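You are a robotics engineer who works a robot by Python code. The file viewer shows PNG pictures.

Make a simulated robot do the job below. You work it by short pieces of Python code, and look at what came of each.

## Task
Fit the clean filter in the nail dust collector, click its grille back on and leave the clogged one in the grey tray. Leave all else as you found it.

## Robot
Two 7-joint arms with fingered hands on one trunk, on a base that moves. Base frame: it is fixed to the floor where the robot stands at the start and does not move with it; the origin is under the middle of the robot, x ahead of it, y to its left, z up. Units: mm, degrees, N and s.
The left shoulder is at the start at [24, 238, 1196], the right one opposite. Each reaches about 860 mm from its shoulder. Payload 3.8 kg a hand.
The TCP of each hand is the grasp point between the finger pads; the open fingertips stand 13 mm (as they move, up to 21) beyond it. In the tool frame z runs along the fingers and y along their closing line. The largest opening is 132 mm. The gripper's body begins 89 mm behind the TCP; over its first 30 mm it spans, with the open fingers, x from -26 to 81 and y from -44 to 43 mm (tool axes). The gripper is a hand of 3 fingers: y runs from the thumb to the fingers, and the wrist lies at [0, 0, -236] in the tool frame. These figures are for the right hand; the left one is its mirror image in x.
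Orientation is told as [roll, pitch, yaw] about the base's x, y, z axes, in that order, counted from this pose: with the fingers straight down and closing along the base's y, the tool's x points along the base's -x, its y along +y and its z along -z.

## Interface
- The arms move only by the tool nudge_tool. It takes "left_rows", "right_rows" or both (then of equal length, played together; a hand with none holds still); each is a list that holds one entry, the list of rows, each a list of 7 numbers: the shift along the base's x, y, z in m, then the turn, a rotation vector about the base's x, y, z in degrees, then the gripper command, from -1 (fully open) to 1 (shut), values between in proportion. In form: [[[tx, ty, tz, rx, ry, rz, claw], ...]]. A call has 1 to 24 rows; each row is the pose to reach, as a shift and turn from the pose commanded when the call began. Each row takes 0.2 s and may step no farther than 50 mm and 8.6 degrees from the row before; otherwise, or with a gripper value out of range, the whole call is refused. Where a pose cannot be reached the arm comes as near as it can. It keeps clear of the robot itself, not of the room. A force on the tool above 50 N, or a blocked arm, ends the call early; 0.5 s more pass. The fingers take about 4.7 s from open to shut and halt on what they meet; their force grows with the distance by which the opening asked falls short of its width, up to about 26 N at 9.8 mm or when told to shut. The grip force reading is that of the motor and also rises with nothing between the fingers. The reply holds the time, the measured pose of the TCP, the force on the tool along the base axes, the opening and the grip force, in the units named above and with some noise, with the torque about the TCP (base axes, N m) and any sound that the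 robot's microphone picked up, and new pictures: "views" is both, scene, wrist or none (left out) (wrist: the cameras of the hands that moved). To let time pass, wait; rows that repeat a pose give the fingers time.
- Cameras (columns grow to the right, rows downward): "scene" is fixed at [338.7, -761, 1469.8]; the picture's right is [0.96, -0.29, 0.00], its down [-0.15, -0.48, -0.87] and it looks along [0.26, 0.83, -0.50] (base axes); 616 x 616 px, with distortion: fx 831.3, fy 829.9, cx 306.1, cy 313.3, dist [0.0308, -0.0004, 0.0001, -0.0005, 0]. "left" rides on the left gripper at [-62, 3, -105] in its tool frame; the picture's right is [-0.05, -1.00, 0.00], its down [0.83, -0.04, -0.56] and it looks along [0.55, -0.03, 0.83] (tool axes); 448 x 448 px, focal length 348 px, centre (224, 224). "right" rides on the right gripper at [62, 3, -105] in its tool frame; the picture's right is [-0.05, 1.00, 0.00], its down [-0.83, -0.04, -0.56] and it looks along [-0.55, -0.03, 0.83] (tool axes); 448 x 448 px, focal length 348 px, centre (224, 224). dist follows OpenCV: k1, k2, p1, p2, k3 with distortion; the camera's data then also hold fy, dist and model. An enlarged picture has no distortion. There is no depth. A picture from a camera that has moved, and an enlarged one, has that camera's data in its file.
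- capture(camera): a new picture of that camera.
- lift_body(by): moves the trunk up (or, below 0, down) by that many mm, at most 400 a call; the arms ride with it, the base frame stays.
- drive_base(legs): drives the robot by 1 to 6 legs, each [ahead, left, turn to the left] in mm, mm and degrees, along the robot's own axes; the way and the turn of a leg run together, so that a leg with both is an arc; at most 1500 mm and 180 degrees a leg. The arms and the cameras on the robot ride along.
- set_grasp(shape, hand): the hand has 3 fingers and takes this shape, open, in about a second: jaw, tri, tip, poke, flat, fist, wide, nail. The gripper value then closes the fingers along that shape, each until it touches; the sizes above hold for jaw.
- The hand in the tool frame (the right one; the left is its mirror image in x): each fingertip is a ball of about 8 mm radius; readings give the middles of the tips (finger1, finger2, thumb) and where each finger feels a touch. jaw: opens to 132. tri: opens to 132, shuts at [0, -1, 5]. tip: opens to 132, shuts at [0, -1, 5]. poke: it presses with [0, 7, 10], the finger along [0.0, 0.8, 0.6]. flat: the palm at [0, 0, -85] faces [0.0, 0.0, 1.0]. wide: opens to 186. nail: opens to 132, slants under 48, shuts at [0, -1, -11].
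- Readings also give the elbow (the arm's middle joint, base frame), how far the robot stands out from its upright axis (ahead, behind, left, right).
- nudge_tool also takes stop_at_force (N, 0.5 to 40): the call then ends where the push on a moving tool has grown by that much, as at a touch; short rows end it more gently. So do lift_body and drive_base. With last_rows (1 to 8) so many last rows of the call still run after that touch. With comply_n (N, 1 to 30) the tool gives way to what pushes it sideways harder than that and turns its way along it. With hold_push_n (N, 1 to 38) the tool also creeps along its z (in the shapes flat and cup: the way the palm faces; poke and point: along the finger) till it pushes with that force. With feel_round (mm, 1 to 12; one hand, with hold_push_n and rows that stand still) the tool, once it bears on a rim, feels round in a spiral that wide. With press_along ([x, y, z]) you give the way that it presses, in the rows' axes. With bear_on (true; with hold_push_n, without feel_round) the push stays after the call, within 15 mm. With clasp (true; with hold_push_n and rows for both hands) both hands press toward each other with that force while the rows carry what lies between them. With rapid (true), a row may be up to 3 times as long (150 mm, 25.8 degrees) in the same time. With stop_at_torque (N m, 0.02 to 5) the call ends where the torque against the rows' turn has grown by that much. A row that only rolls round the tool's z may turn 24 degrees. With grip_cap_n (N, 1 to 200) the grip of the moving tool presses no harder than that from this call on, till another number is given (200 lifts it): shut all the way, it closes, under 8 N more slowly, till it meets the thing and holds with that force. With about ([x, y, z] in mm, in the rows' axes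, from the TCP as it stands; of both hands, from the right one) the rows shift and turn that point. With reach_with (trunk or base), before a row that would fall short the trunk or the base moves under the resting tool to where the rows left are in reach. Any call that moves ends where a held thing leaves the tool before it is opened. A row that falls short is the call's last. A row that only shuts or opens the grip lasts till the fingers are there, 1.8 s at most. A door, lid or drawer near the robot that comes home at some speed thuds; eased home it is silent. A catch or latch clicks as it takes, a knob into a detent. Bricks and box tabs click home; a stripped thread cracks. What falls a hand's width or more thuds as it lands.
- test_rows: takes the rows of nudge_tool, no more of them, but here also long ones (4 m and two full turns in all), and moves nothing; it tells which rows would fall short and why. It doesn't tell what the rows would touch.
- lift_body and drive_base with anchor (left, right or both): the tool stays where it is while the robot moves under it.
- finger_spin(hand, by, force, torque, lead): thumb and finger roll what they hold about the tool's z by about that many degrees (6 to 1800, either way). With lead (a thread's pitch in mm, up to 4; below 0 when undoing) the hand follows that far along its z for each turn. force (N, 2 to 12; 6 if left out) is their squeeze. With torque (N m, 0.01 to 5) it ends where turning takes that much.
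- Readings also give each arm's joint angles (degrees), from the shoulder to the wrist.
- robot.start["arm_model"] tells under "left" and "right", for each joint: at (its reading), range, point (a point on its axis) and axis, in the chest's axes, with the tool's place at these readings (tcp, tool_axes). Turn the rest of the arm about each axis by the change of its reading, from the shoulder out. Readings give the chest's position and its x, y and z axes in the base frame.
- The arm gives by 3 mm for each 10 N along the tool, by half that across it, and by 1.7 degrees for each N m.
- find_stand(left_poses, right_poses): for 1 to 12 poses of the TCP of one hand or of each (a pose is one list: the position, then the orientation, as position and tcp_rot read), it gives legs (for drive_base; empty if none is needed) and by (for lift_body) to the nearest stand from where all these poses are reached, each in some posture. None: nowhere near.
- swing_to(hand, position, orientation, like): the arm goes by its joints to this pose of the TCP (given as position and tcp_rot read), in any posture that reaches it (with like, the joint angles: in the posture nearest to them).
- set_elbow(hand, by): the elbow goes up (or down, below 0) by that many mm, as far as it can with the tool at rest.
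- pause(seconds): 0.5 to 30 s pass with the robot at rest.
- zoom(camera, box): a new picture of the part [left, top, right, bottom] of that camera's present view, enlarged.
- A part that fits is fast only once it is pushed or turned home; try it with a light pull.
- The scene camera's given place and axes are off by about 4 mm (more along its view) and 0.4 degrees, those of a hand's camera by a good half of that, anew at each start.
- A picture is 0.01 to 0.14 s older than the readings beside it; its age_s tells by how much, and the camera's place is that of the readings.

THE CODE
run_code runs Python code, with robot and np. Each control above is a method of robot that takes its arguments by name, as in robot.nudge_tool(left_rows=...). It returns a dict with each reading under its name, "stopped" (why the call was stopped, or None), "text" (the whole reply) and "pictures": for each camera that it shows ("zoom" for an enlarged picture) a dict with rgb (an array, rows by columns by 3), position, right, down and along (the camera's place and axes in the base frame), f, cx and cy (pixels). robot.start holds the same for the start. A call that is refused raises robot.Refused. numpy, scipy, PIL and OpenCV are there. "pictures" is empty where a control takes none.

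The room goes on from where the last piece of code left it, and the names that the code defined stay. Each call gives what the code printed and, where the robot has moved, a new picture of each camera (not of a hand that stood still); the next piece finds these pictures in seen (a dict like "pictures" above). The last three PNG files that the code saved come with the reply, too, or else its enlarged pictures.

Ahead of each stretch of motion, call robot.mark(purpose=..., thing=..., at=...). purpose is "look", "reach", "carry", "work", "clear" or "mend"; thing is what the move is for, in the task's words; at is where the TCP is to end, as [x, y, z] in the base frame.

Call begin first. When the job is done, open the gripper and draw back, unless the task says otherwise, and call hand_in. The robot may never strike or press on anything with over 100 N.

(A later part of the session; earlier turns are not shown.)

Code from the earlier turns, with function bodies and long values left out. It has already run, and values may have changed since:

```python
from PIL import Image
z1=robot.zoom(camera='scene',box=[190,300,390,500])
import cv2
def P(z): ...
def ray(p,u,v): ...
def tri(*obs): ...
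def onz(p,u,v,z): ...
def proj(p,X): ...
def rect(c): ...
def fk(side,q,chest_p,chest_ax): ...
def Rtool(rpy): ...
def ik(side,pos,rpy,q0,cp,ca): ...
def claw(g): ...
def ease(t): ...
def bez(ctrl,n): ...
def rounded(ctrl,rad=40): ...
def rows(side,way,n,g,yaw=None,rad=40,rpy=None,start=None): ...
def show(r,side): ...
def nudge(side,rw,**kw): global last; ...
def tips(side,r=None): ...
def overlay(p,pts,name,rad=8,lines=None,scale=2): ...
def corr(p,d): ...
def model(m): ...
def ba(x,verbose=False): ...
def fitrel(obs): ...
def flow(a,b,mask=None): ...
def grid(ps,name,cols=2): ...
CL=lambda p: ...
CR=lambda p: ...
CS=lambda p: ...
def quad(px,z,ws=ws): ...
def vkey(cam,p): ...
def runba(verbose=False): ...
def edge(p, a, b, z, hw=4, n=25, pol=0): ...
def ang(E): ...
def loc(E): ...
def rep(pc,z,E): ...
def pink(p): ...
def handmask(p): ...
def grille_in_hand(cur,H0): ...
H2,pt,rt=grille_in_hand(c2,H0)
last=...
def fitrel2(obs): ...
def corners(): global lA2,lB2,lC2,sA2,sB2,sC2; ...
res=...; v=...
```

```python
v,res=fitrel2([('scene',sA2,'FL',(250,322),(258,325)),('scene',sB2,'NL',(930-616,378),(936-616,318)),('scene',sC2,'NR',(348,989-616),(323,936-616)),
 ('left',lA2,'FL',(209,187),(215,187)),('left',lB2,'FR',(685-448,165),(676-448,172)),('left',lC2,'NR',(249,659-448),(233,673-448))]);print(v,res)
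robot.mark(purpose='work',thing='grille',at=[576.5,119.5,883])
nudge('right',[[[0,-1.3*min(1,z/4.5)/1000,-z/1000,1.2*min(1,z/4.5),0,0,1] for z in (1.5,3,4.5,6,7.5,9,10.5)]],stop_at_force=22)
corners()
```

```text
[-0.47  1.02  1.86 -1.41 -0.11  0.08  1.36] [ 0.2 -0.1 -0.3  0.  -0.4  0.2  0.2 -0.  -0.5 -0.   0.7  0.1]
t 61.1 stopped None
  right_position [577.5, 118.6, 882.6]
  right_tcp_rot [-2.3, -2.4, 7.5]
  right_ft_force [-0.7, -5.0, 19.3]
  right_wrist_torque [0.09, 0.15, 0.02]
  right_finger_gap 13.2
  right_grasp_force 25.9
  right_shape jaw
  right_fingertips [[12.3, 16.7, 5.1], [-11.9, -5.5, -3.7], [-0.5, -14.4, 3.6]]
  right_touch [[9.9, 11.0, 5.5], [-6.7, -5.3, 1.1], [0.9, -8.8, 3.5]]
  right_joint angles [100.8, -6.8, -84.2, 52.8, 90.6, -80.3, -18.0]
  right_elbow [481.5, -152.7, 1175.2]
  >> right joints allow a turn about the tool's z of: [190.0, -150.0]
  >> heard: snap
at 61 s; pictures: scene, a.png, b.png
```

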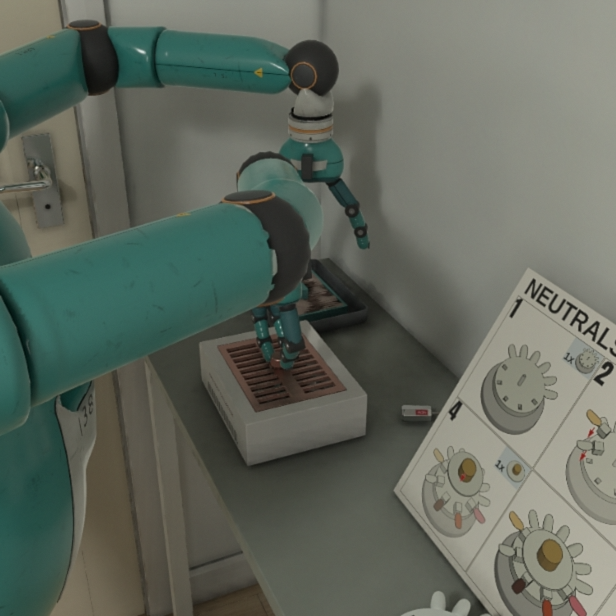

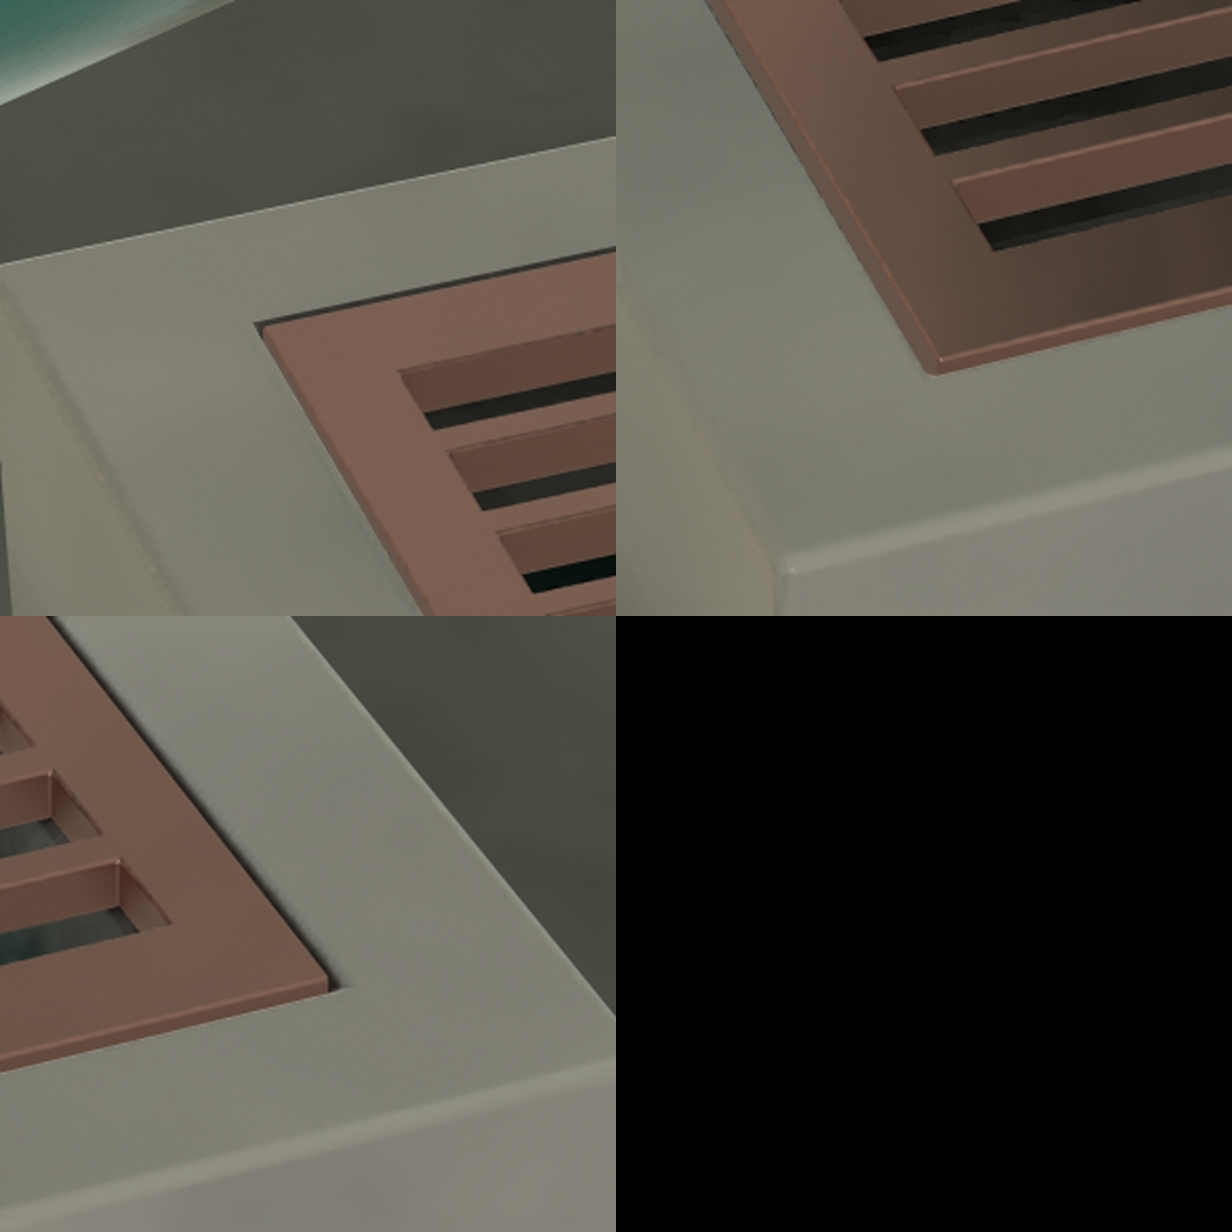

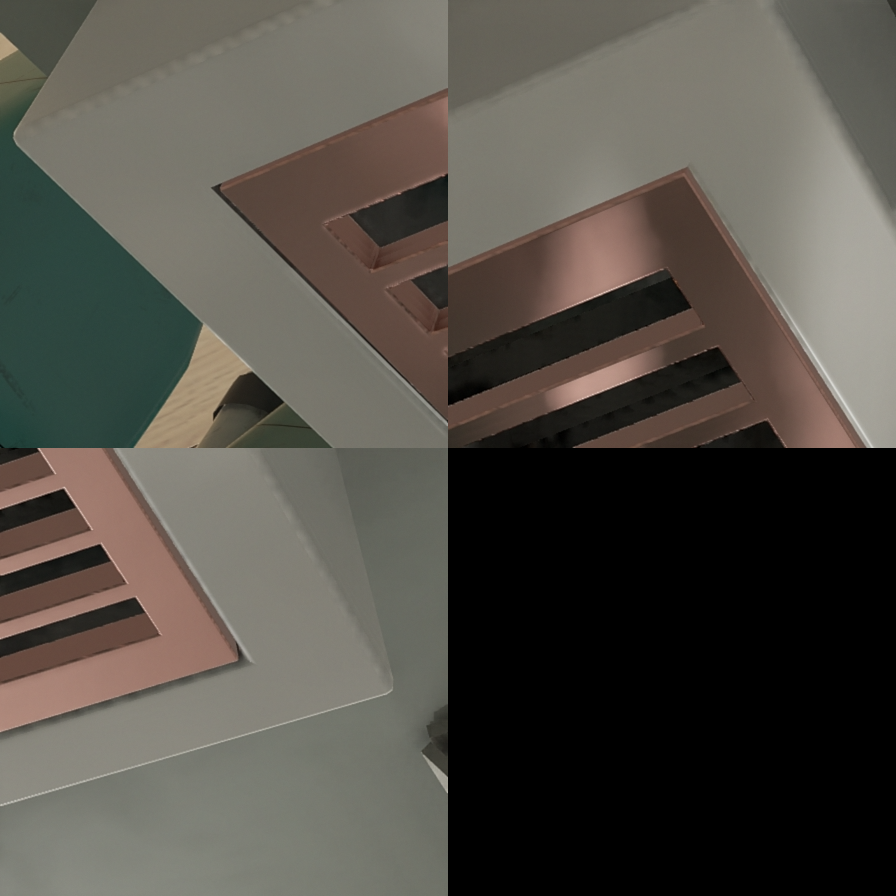

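```python
robot.mark(purpose='work',thing='grille',at=[577,118,884])
nudge('right',[[[0,-1.3*min(1,z/8)/1000,z/1000,0,0,0,1] for z in (4,8,11,12.5,12.5)]])
s15=robot.zoom(camera='scene',box=[190,300,390,500])
sB3=robot.zoom(camera='scene',box=[235,388,275,428]);print(flow(sB2,sB3))
```

```text
t 62.2 stopped None
  right_position [576.4, 118.8, 884.2]
  right_tcp_rot [-2.5, -2.5, 7.4]
  right_ft_force [0.3, -1.9, -6.2]
  right_wrist_torque [0.11, 0.08, -0.02]
  right_finger_gap 12.2
  right_grasp_force 26.2
  right_shape jaw
  right_fingertips [[12.3, 16.7, 5.1], [-11.8, -5.6, -2.4], [-0.5, -14.4, 3.6]]
  right_touch [[9.2, 12.9, 6.3], None, [1.6, -8.2, 2.7]]
  right_joint angles [101.0, -6.4, -83.9, 53.8, 90.5, -80.8, -17.4]
  right_elbow [481.9, -155.4, 1176.4]
  >> right joints allow a turn about the tool's z of: [190.0, -150.0]
(array([-0.13, -0.01], dtype=float32), np.float32(0.43))
at 62 s; pictures: scene, 157_zoom.png, 158_zoom.png
```

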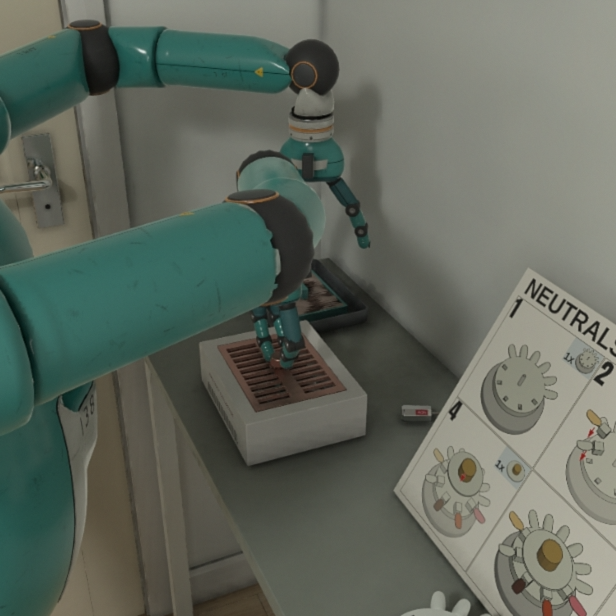

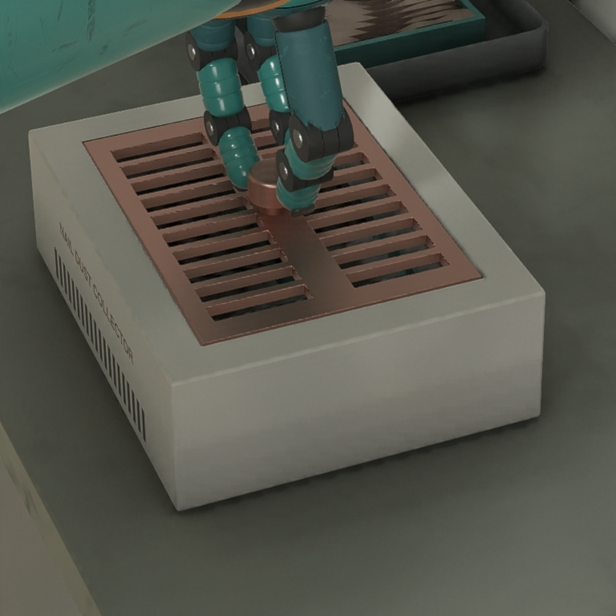

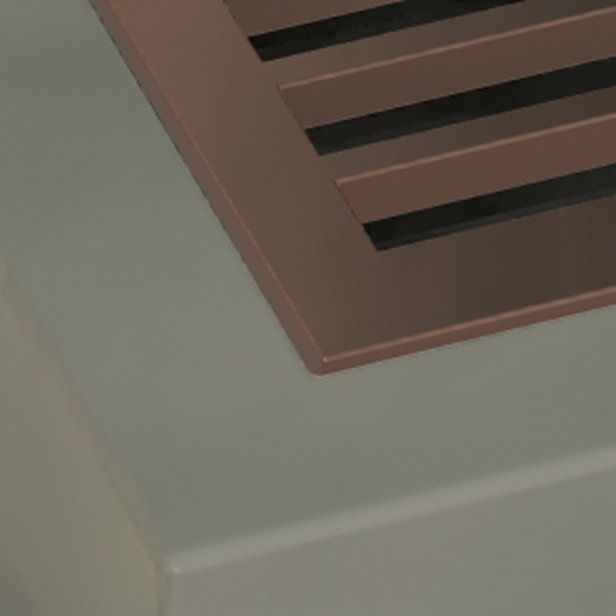

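```python
robot.mark(purpose='clear',thing='grille',at=[545,70,990])
nudge('right',[[[0,0,-0.0025,0,0,0,claw(48)]]*2])
if last['right_finger_gap']>35 and last['right_fingertips'][1][1]>12:
    rw=rows('right',[[576.4,118.8,940],[545,70,990]],12,-1,rpy=[0,0,5],rad=30)
    nudge('right',rw)
    s16=robot.zoom(camera='scene',box=[190,300,390,500]);print(flow(z1,s16))
    s17=robot.zoom(camera='scene',box=[225,215,385,375])
    l9=robot.zoom(camera='left',box=[0,0,448,448])
```

```text
t 63.1 stopped None
  right_position [576.7, 118.7, 886.1]
  right_tcp_rot [-2.7, -2.6, 7.5]
  right_ft_force [3.4, -2.3, 1.6]
  right_wrist_torque [-0.01, -0.05, -0.04]
  right_finger_gap 24.0
  right_grasp_force 0.1
  right_shape jaw
  right_fingertips [[12.3, 21.8, 6.3], [-11.9, -0.6, -3.1], [-0.2, -20.5, 3.5]]
  right_touch [None, [-4.7, 2.5, 0.8], None]
  right_joint angles [101.0, -6.6, -83.9, 53.4, 90.4, -80.8, -17.6]
  right_elbow [482.8, -153.1, 1177.2]
  >> right joints allow a turn about the tool's z of: [190.0, -150.0]
  >> heard: pop
at 63 s; pictures: scene, right
```

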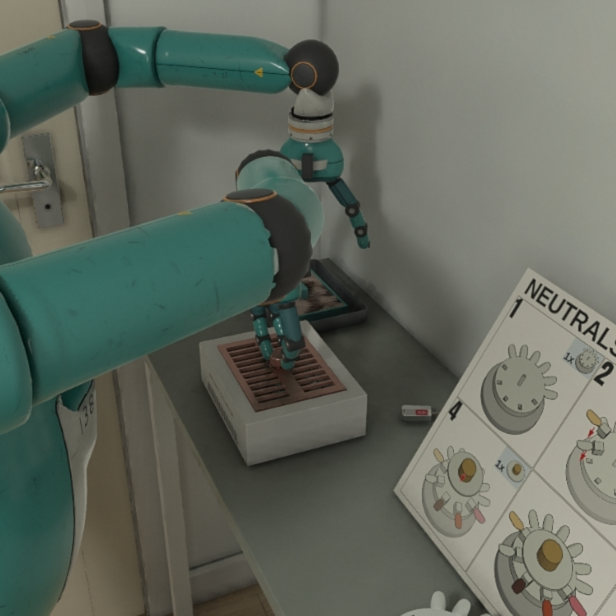

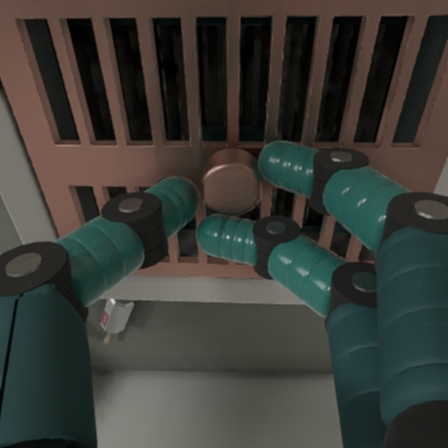

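```python
corners();print(flow(sB3,sB2))
s18=robot.zoom(camera='scene',box=[245,325,310,390]);r6=robot.zoom(camera='right',box=[160,120,310,270])
Image.fromarray(np.hstack([P(s18)['rgb'],cv2.resize(P(r6)['rgb'],(616,616))])).save('c.png')
```

```text
(array([-5.35, -8.41], dtype=float32), np.float32(38.1))
at 63 s; pictures: a.png, b.png, c.png
```

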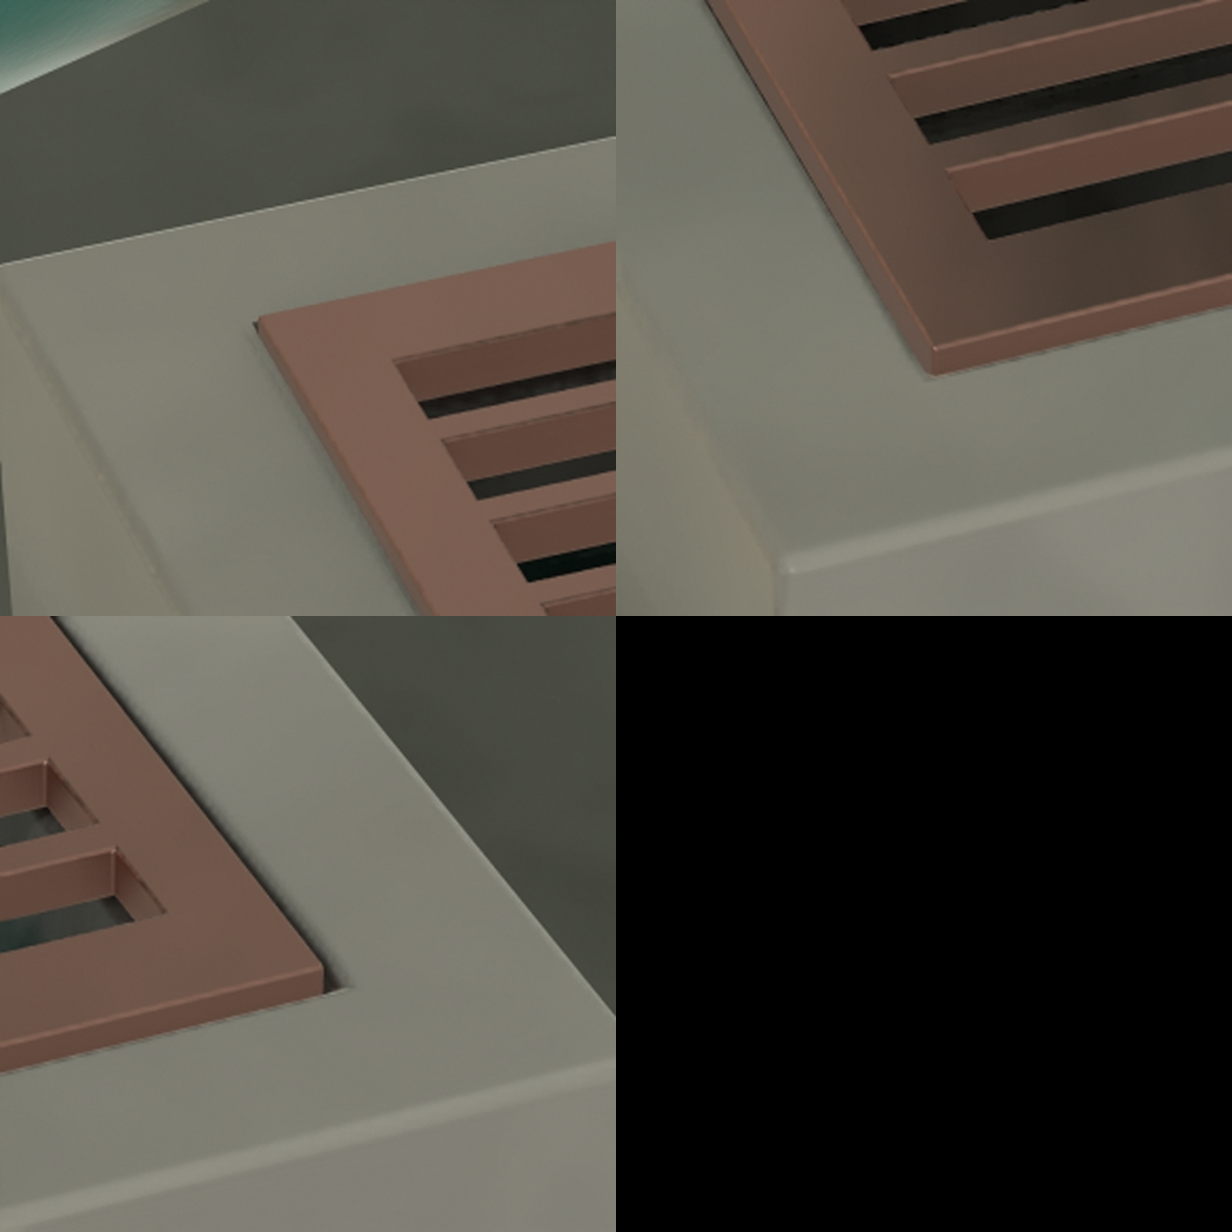

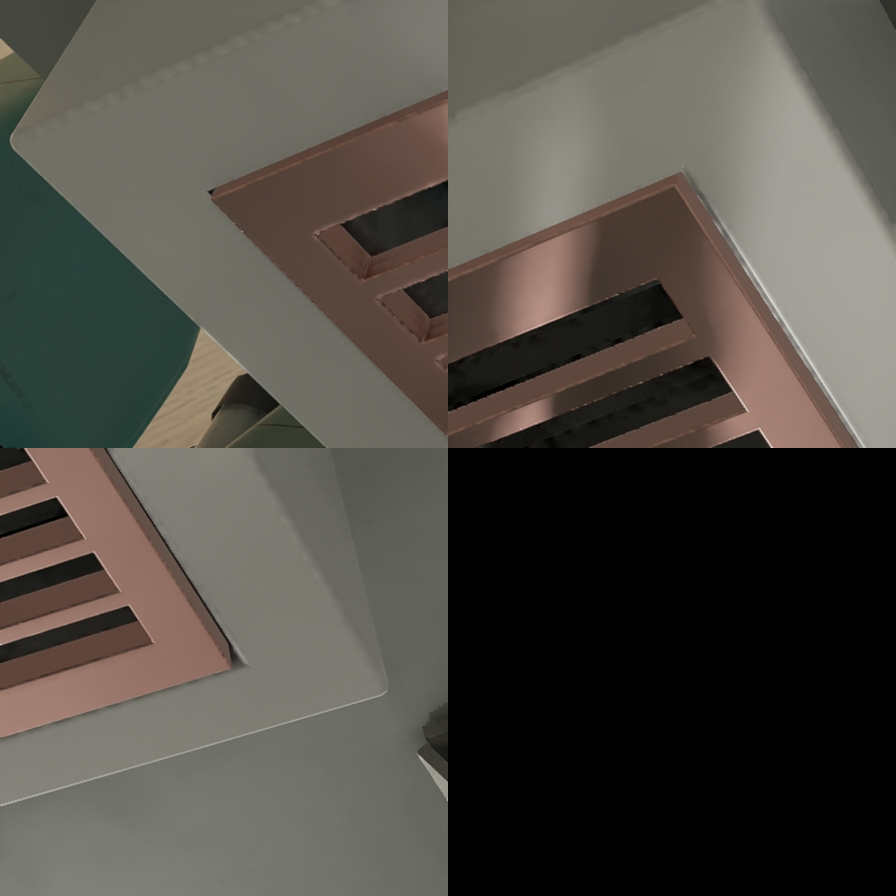

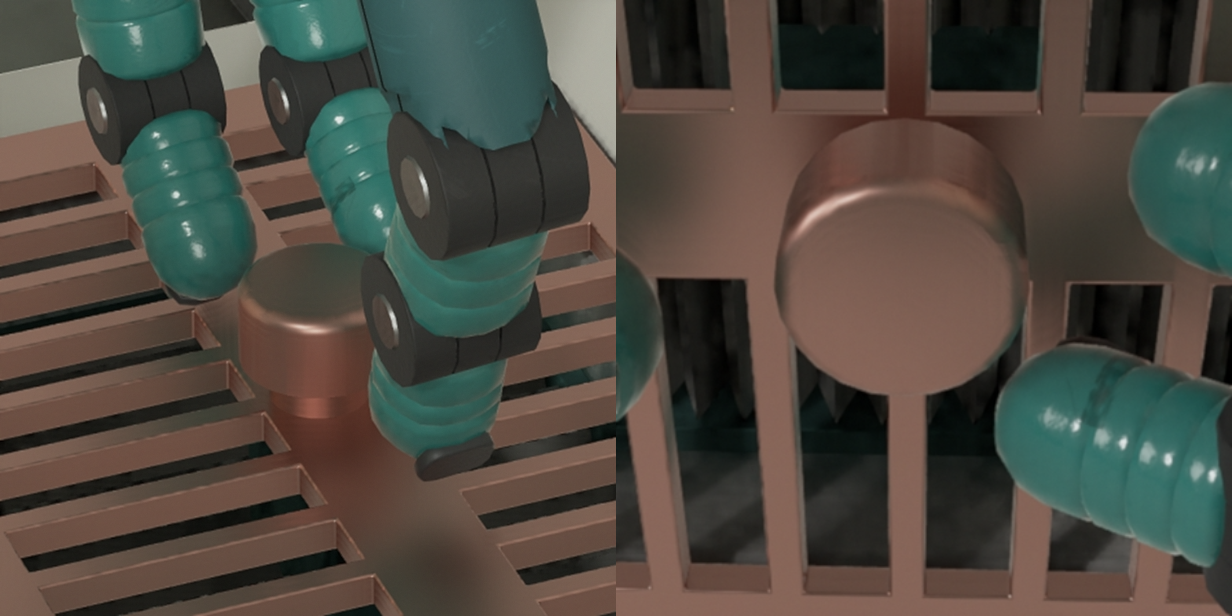

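```python
v,res=fitrel2([('scene',sA2,'FL',(250,322),(259,317)),('scene',sB2,'NL',(930-616,378),(935-616,348)),('scene',sC2,'NR',(348,989-616),(323,966-616)),
 ('left',lA2,'FL',(207,191),(211,198)),('left',lB2,'FR',(683-448,169),(676-448,185)),('left',lC2,'NR',(247,665-448),(231,667-448))]);print(v,res)
robot.mark(purpose='mend',thing='grille',at=[576.7,118.7,885])
nudge('right',[[[0.0003,0,-0.001,0,0,0,1]]*3],grip_cap_n=18)
r7=robot.zoom(camera='right',box=[160,120,310,270]);s19=robot.zoom(camera='scene',box=[190,300,390,500])
```

```text
[-0.47  0.56  1.15 -0.07 -0.02  0.02  1.32] [ 0.2 -0.2 -0.1  0.1 -0.3  0.2  0.2 -0.  -0.4 -0.2  0.5  0.2]
t 64.4 stopped None
  right_position [576.9, 118.8, 884.1]
  right_tcp_rot [-2.6, -2.6, 7.6]
  right_ft_force [-0.7, 0.2, 0.1]
  right_mean force [0.38, 0.33, 0.05]
  right_wrist_torque [0.0, 0.01, -0.01]
  right_finger_gap 20.2
  right_grasp_force 0.0
  right_shape jaw
  right_fingertips [[12.0, 17.4, 6.1], [-12.5, 22.8, 4.5], [0.5, -17.7, 3.7]]
  right_touch [[8.8, 11.1, 6.8], None, None]
  right_joint angles [100.9, -6.7, -83.9, 53.2, 90.4, -80.7, -17.8]
  right_elbow [482.6, -154.6, 1176.4]
  >> right joints allow a turn about the tool's z of: [190.0, -150.0]
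at 64 s; pictures: scene, right, 171_zoom.png, 172_zoom.png
```

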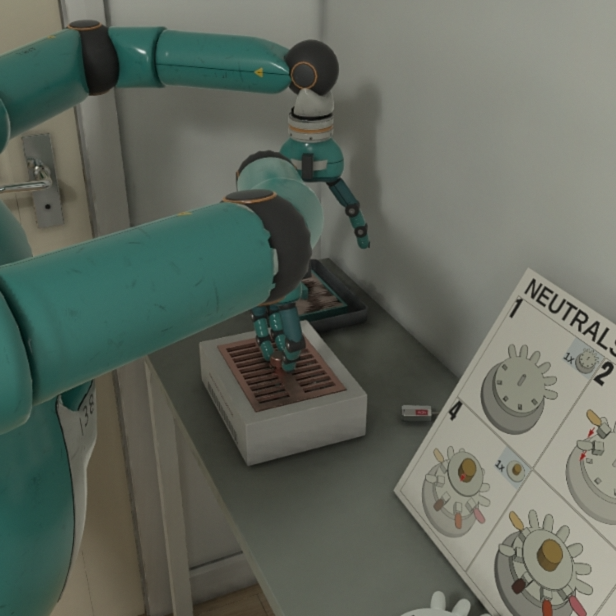

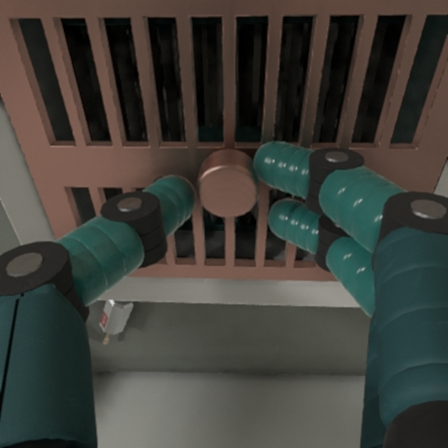

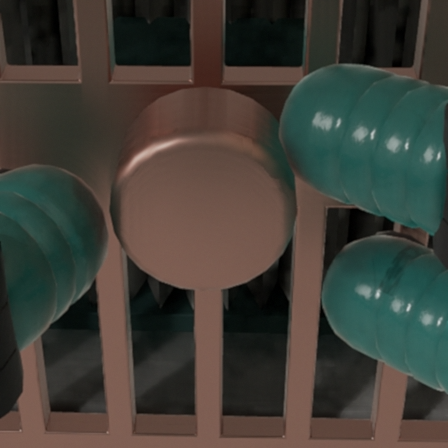

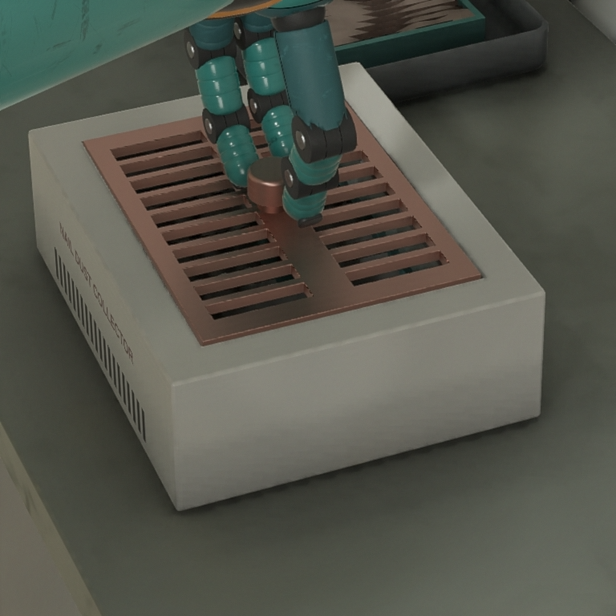

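```python
last=robot.pause(seconds=0.5);show(last,'right')
sBp=sB2
sB4=robot.zoom(camera='scene',box=[235,388,275,428]);print(flow(sB3,sB4),flow(sBp,sB4))
r8=robot.zoom(camera='right',box=[160,120,310,270])
```

```text
t 64.9 stopped None
  right_position [577.0, 118.6, 884.0]
  right_tcp_rot [-2.6, -2.6, 7.6]
  right_ft_force [0.3, -0.4, -0.5]
  right_mean force [-0.16, 0.03, 0.05]
  right_wrist_torque [0.03, 0.01, -0.01]
  right_finger_gap 16.4
  right_grasp_force 0.1
  right_shape jaw
  right_fingertips [[12.3, 18.5, 6.3], [-12.0, 14.1, 6.1], [0.5, -17.7, 3.7]]
  right_touch [[8.5, 12.3, 6.2], None, [0.6, -9.7, 3.3]]
  right_joint angles [100.9, -6.7, -83.9, 53.2, 90.4, -80.7, -17.8]
  right_elbow [482.6, -154.6, 1176.4]
(array([ 1.08, -6.5 ], dtype=float32), np.float32(26.6)) (array([10.24,  2.05], dtype=float32), np.float32(18.66))
at 65 s; pictures: scene, right, 175_zoom.png, 176_zoom.png
```

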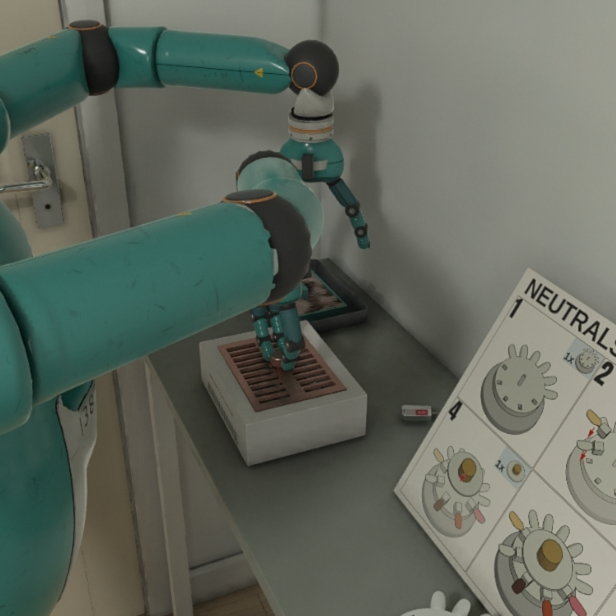

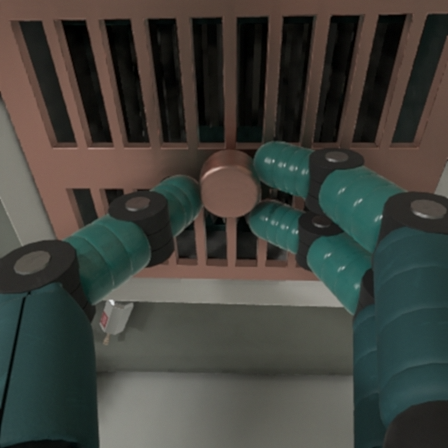

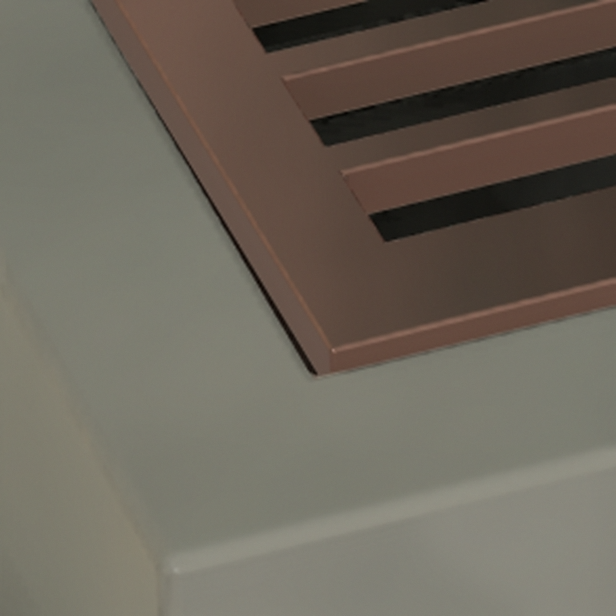

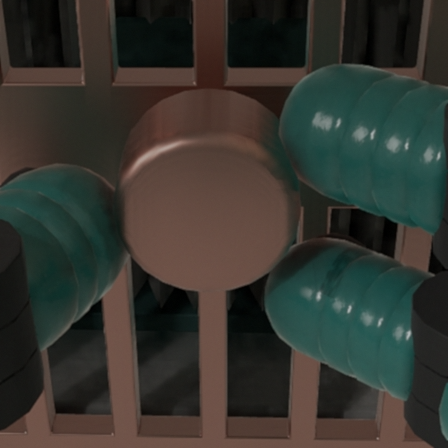

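```python
last=robot.pause(seconds=1.2);show(last,'right')
r8=robot.zoom(camera='right',box=[160,120,310,270]);s19=robot.zoom(camera='scene',box=[190,300,390,500])
```

```text
t 66.1 stopped None
  right_position [577.2, 118.4, 884.0]
  right_tcp_rot [-2.6, -2.4, 7.6]
  right_ft_force [0.8, -0.5, 0.8]
  right_mean force [0.38, -0.22, 0.17]
  right_wrist_torque [0.01, 0.04, 0.03]
  right_finger_gap 11.5
  right_grasp_force 12.8
  right_shape jaw
  right_fingertips [[11.7, 16.6, 4.7], [-11.7, 2.7, 3.0], [0.5, -14.3, 2.9]]
  right_touch [[8.9, 12.0, 6.4], [-5.0, 1.4, 3.9], [1.5, -7.7, 2.9]]
  right_joint angles [100.9, -6.7, -83.9, 53.2, 90.4, -80.7, -17.8]
  right_elbow [482.6, -154.6, 1176.4]
at 66 s; pictures: scene, right, 179_zoom.png, 180_zoom.png
```

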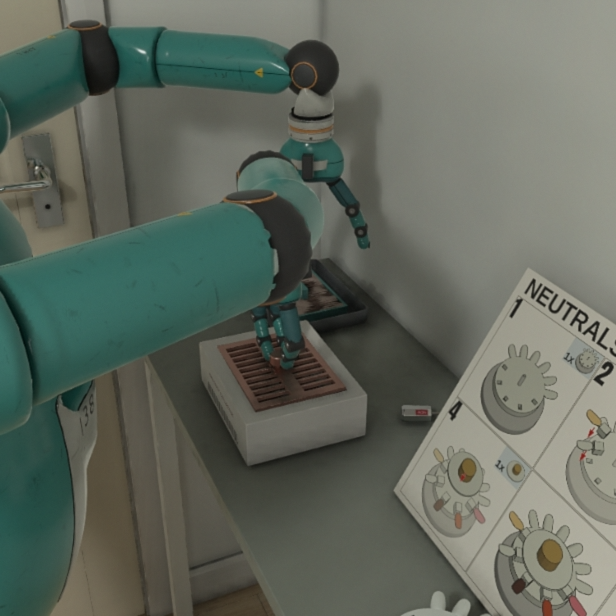

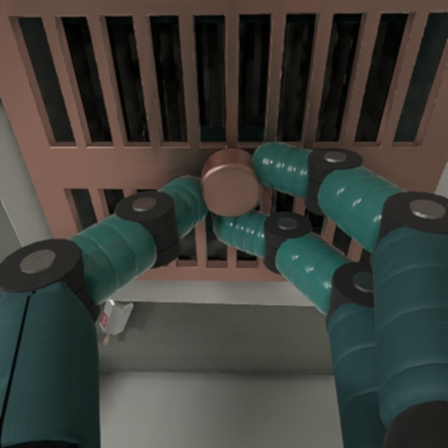

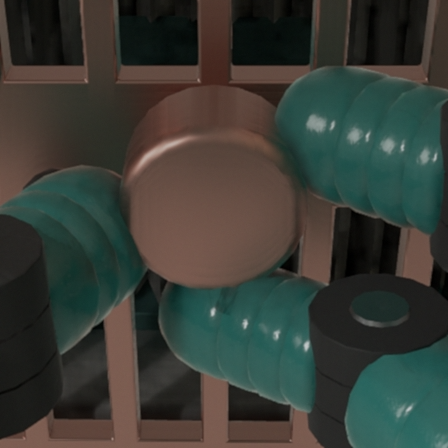

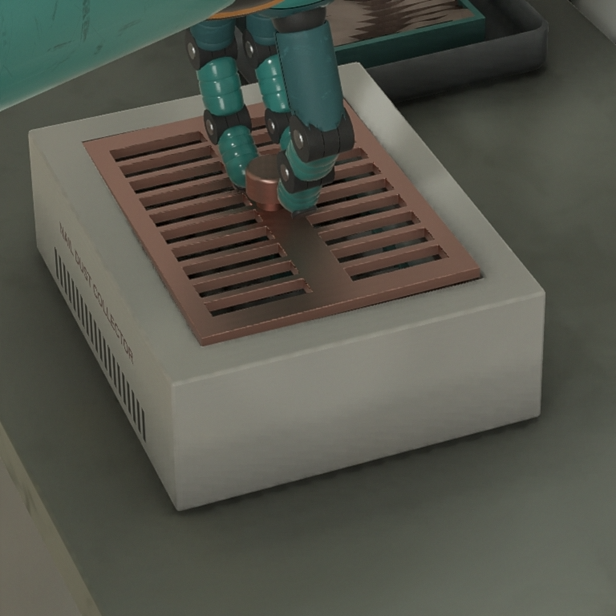

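```python
robot.mark(purpose='mend',thing='grille',at=[577.2,118.4,892])
nudge('right',[[[0,0,z/1000,0,0,0,1] for z in (1.5,4,6.5,8)]])
corners()
```

```text
t 67.3 stopped None
  right_position [576.8, 119.1, 891.8]
  right_tcp_rot [-2.6, -2.4, 7.6]
  right_ft_force [-0.6, 0.2, -0.4]
  right_wrist_torque [-0.03, 0.03, -0.01]
  right_finger_gap 11.6
  right_grasp_force 12.8
  right_shape jaw
  right_fingertips [[12.2, 18.6, 4.9], [-11.7, 2.7, 3.0], [0.5, -14.3, 2.9]]
  right_touch [[8.8, 12.3, 4.8], [-4.4, 3.0, 2.7], [1.4, -7.7, 3.0]]
  right_joint angles [101.5, -6.3, -83.3, 53.8, 90.6, -81.4, -17.5]
  right_elbow [483.7, -155.2, 1181.2]
  >> right joints allow a turn about the tool's z of: [190.0, -150.0]
at 67 s; pictures: scene, right, a.png, b.png
```

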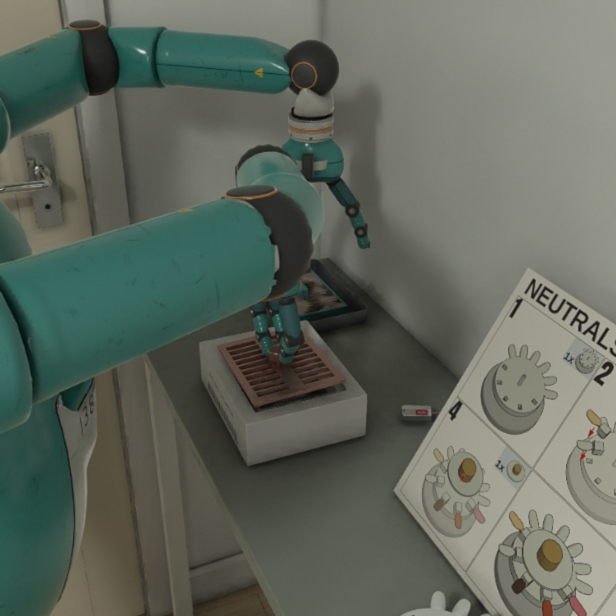

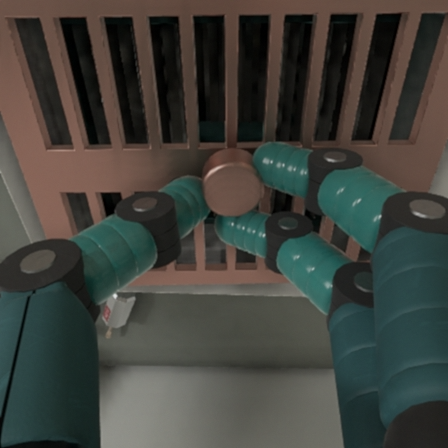

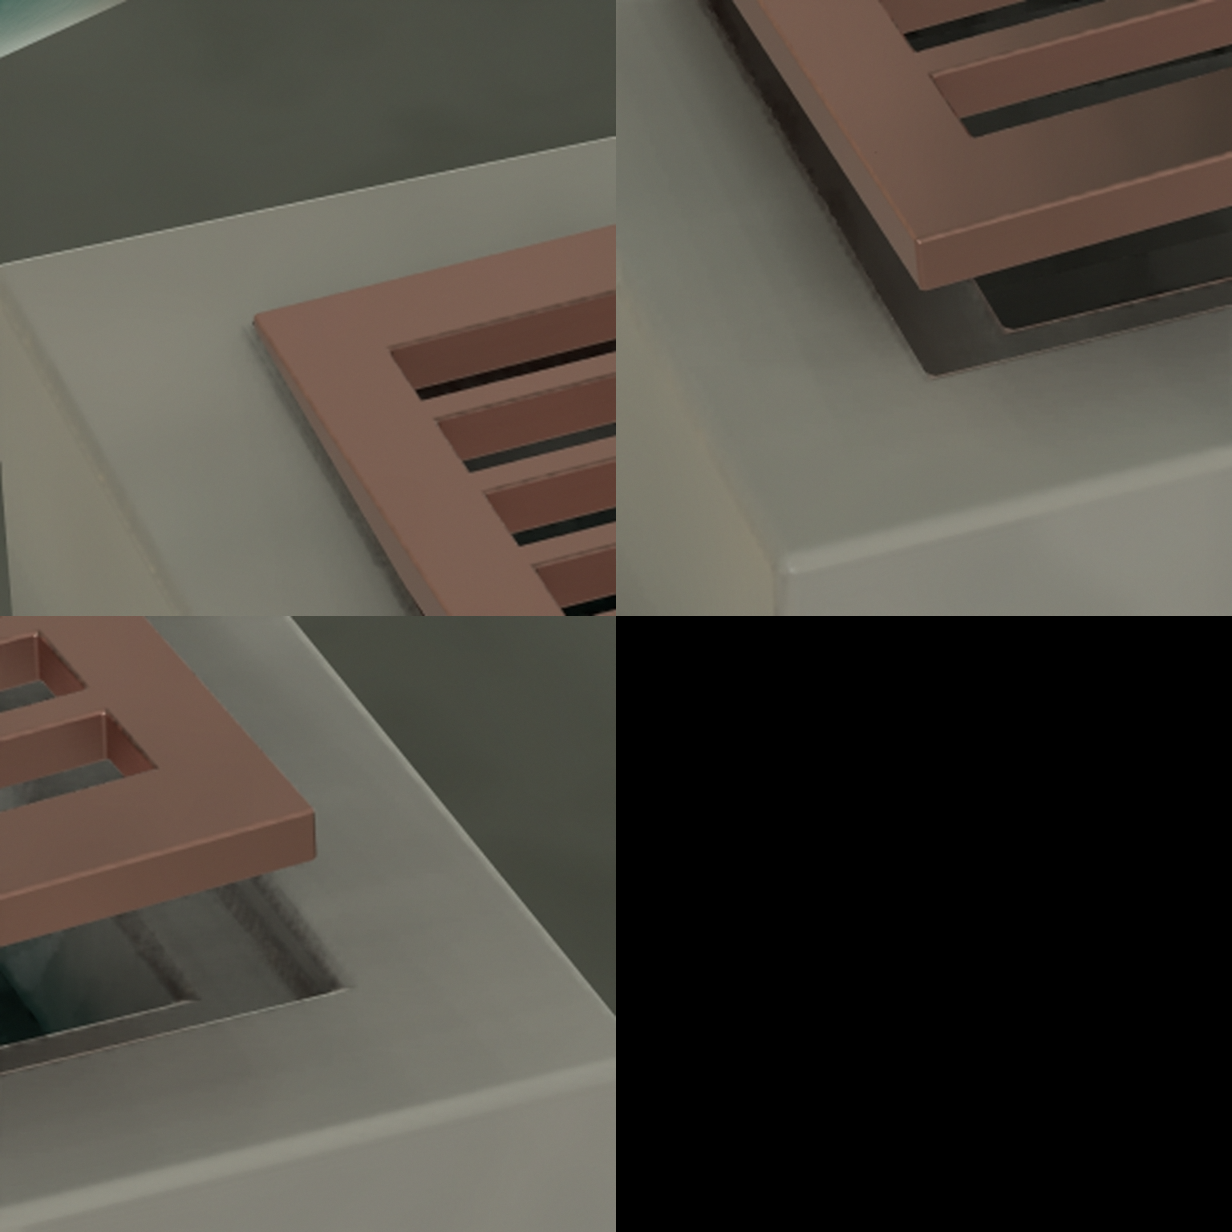

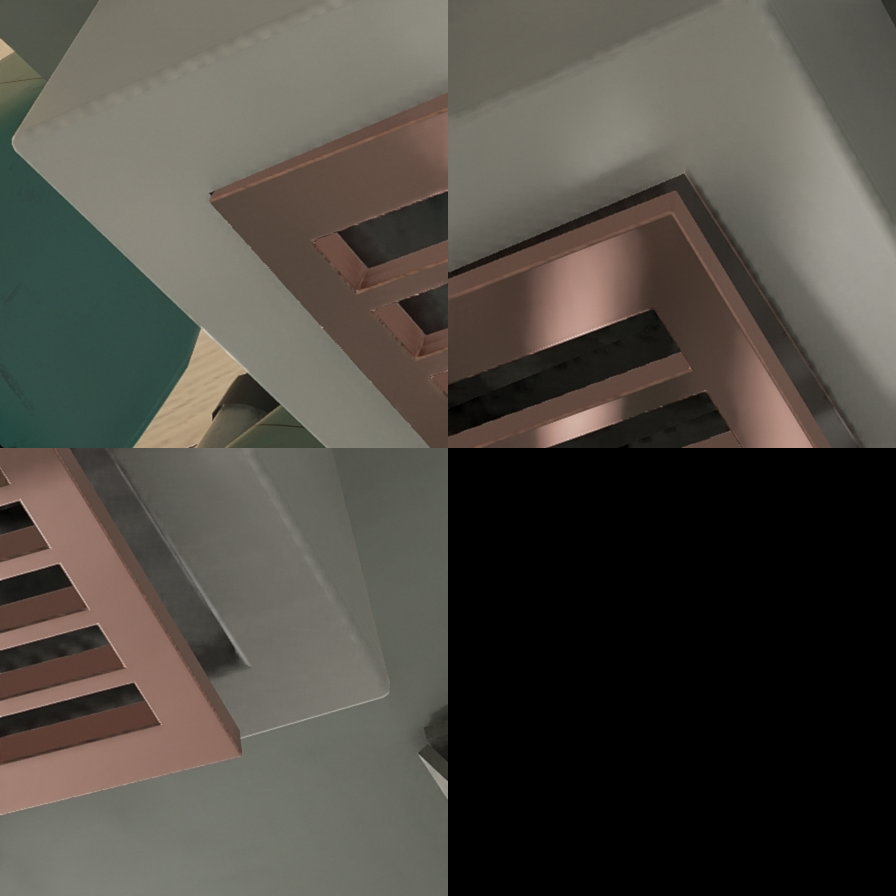

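```python
v,res=fitrel2([('scene',sA2,'FL',(250,322),(254,316)),('scene',sB2,'NL',(930-616,378),(918-616,241)),('scene',sC2,'NR',(348,989-616),(315,811-616)),
 ('left',lA2,'FL',(208,193),(210,200)),('left',lB2,'FR',(687-448,171),(672-448,211)),('left',lC2,'NR',(250,667-448),(241,754-448))]);print(v,res)
c5=robot.capture(camera='right')['pictures']['right'];print(grille_in_hand(c5,H2)[1:])
```

```text
[-1.22  0.91  8.66 -3.48 -2.73 -0.04  1.37] [ 0.2 -0.1 -0.1  0.  -0.5  0.2  0.1 -0.  -0.3 -0.1  0.6  0.1]
ecc 0.965 rel [-4.92  1.62 -1.82 -1.19  0.05 -2.33] rms px 0.15
(array([577.4, 116.7, 882.1]), array([ 1.28, -0.18,  7.43]))
at 67 s; pictures: none, as the robot has not moved
```

```python
robot.mark(purpose='mend',thing='grille',at=[577.6,119.3,882])
zs=(2,4,6,8,10,12,13.5,15,16.5)
nudge('right',[[[0.8*min(1,z/6)/1000,0.3*min(1,z/6)/1000,-z/1000,0,0,0,1] for z in zs]],stop_at_force=20)
corners();print(flow(sB3,sB2))
```

```text
t 69.4 stopped None
  right_position [577.8, 118.4, 879.7]
  right_tcp_rot [-2.4, -2.4, 7.5]
  right_ft_force [1.4, -2.5, 15.1]
  right_wrist_torque [0.03, 0.14, -0.01]
  right_finger_gap 12.0
  right_grasp_force 18.2
  right_shape jaw
  right_fingertips [[12.0, 16.8, 3.5], [-12.2, 2.0, 3.5], [0.5, -14.3, 2.9]]
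  right_touch [[11.1, 12.5, 5.7], [-4.9, 2.3, 3.2], [2.1, -7.9, 3.2]]
  right_joint angles [100.2, -7.0, -83.8, 52.4, 89.8, -80.5, -18.3]
  right_elbow [480.9, -154.4, 1172.3]
  >> right joints allow a turn about the tool's z of: [190.0, -150.0]
  >> heard: snap
(array([3.41, 0.03], dtype=float32), np.float32(6.2))
at 69 s; pictures: scene, right, a.png, b.png
```

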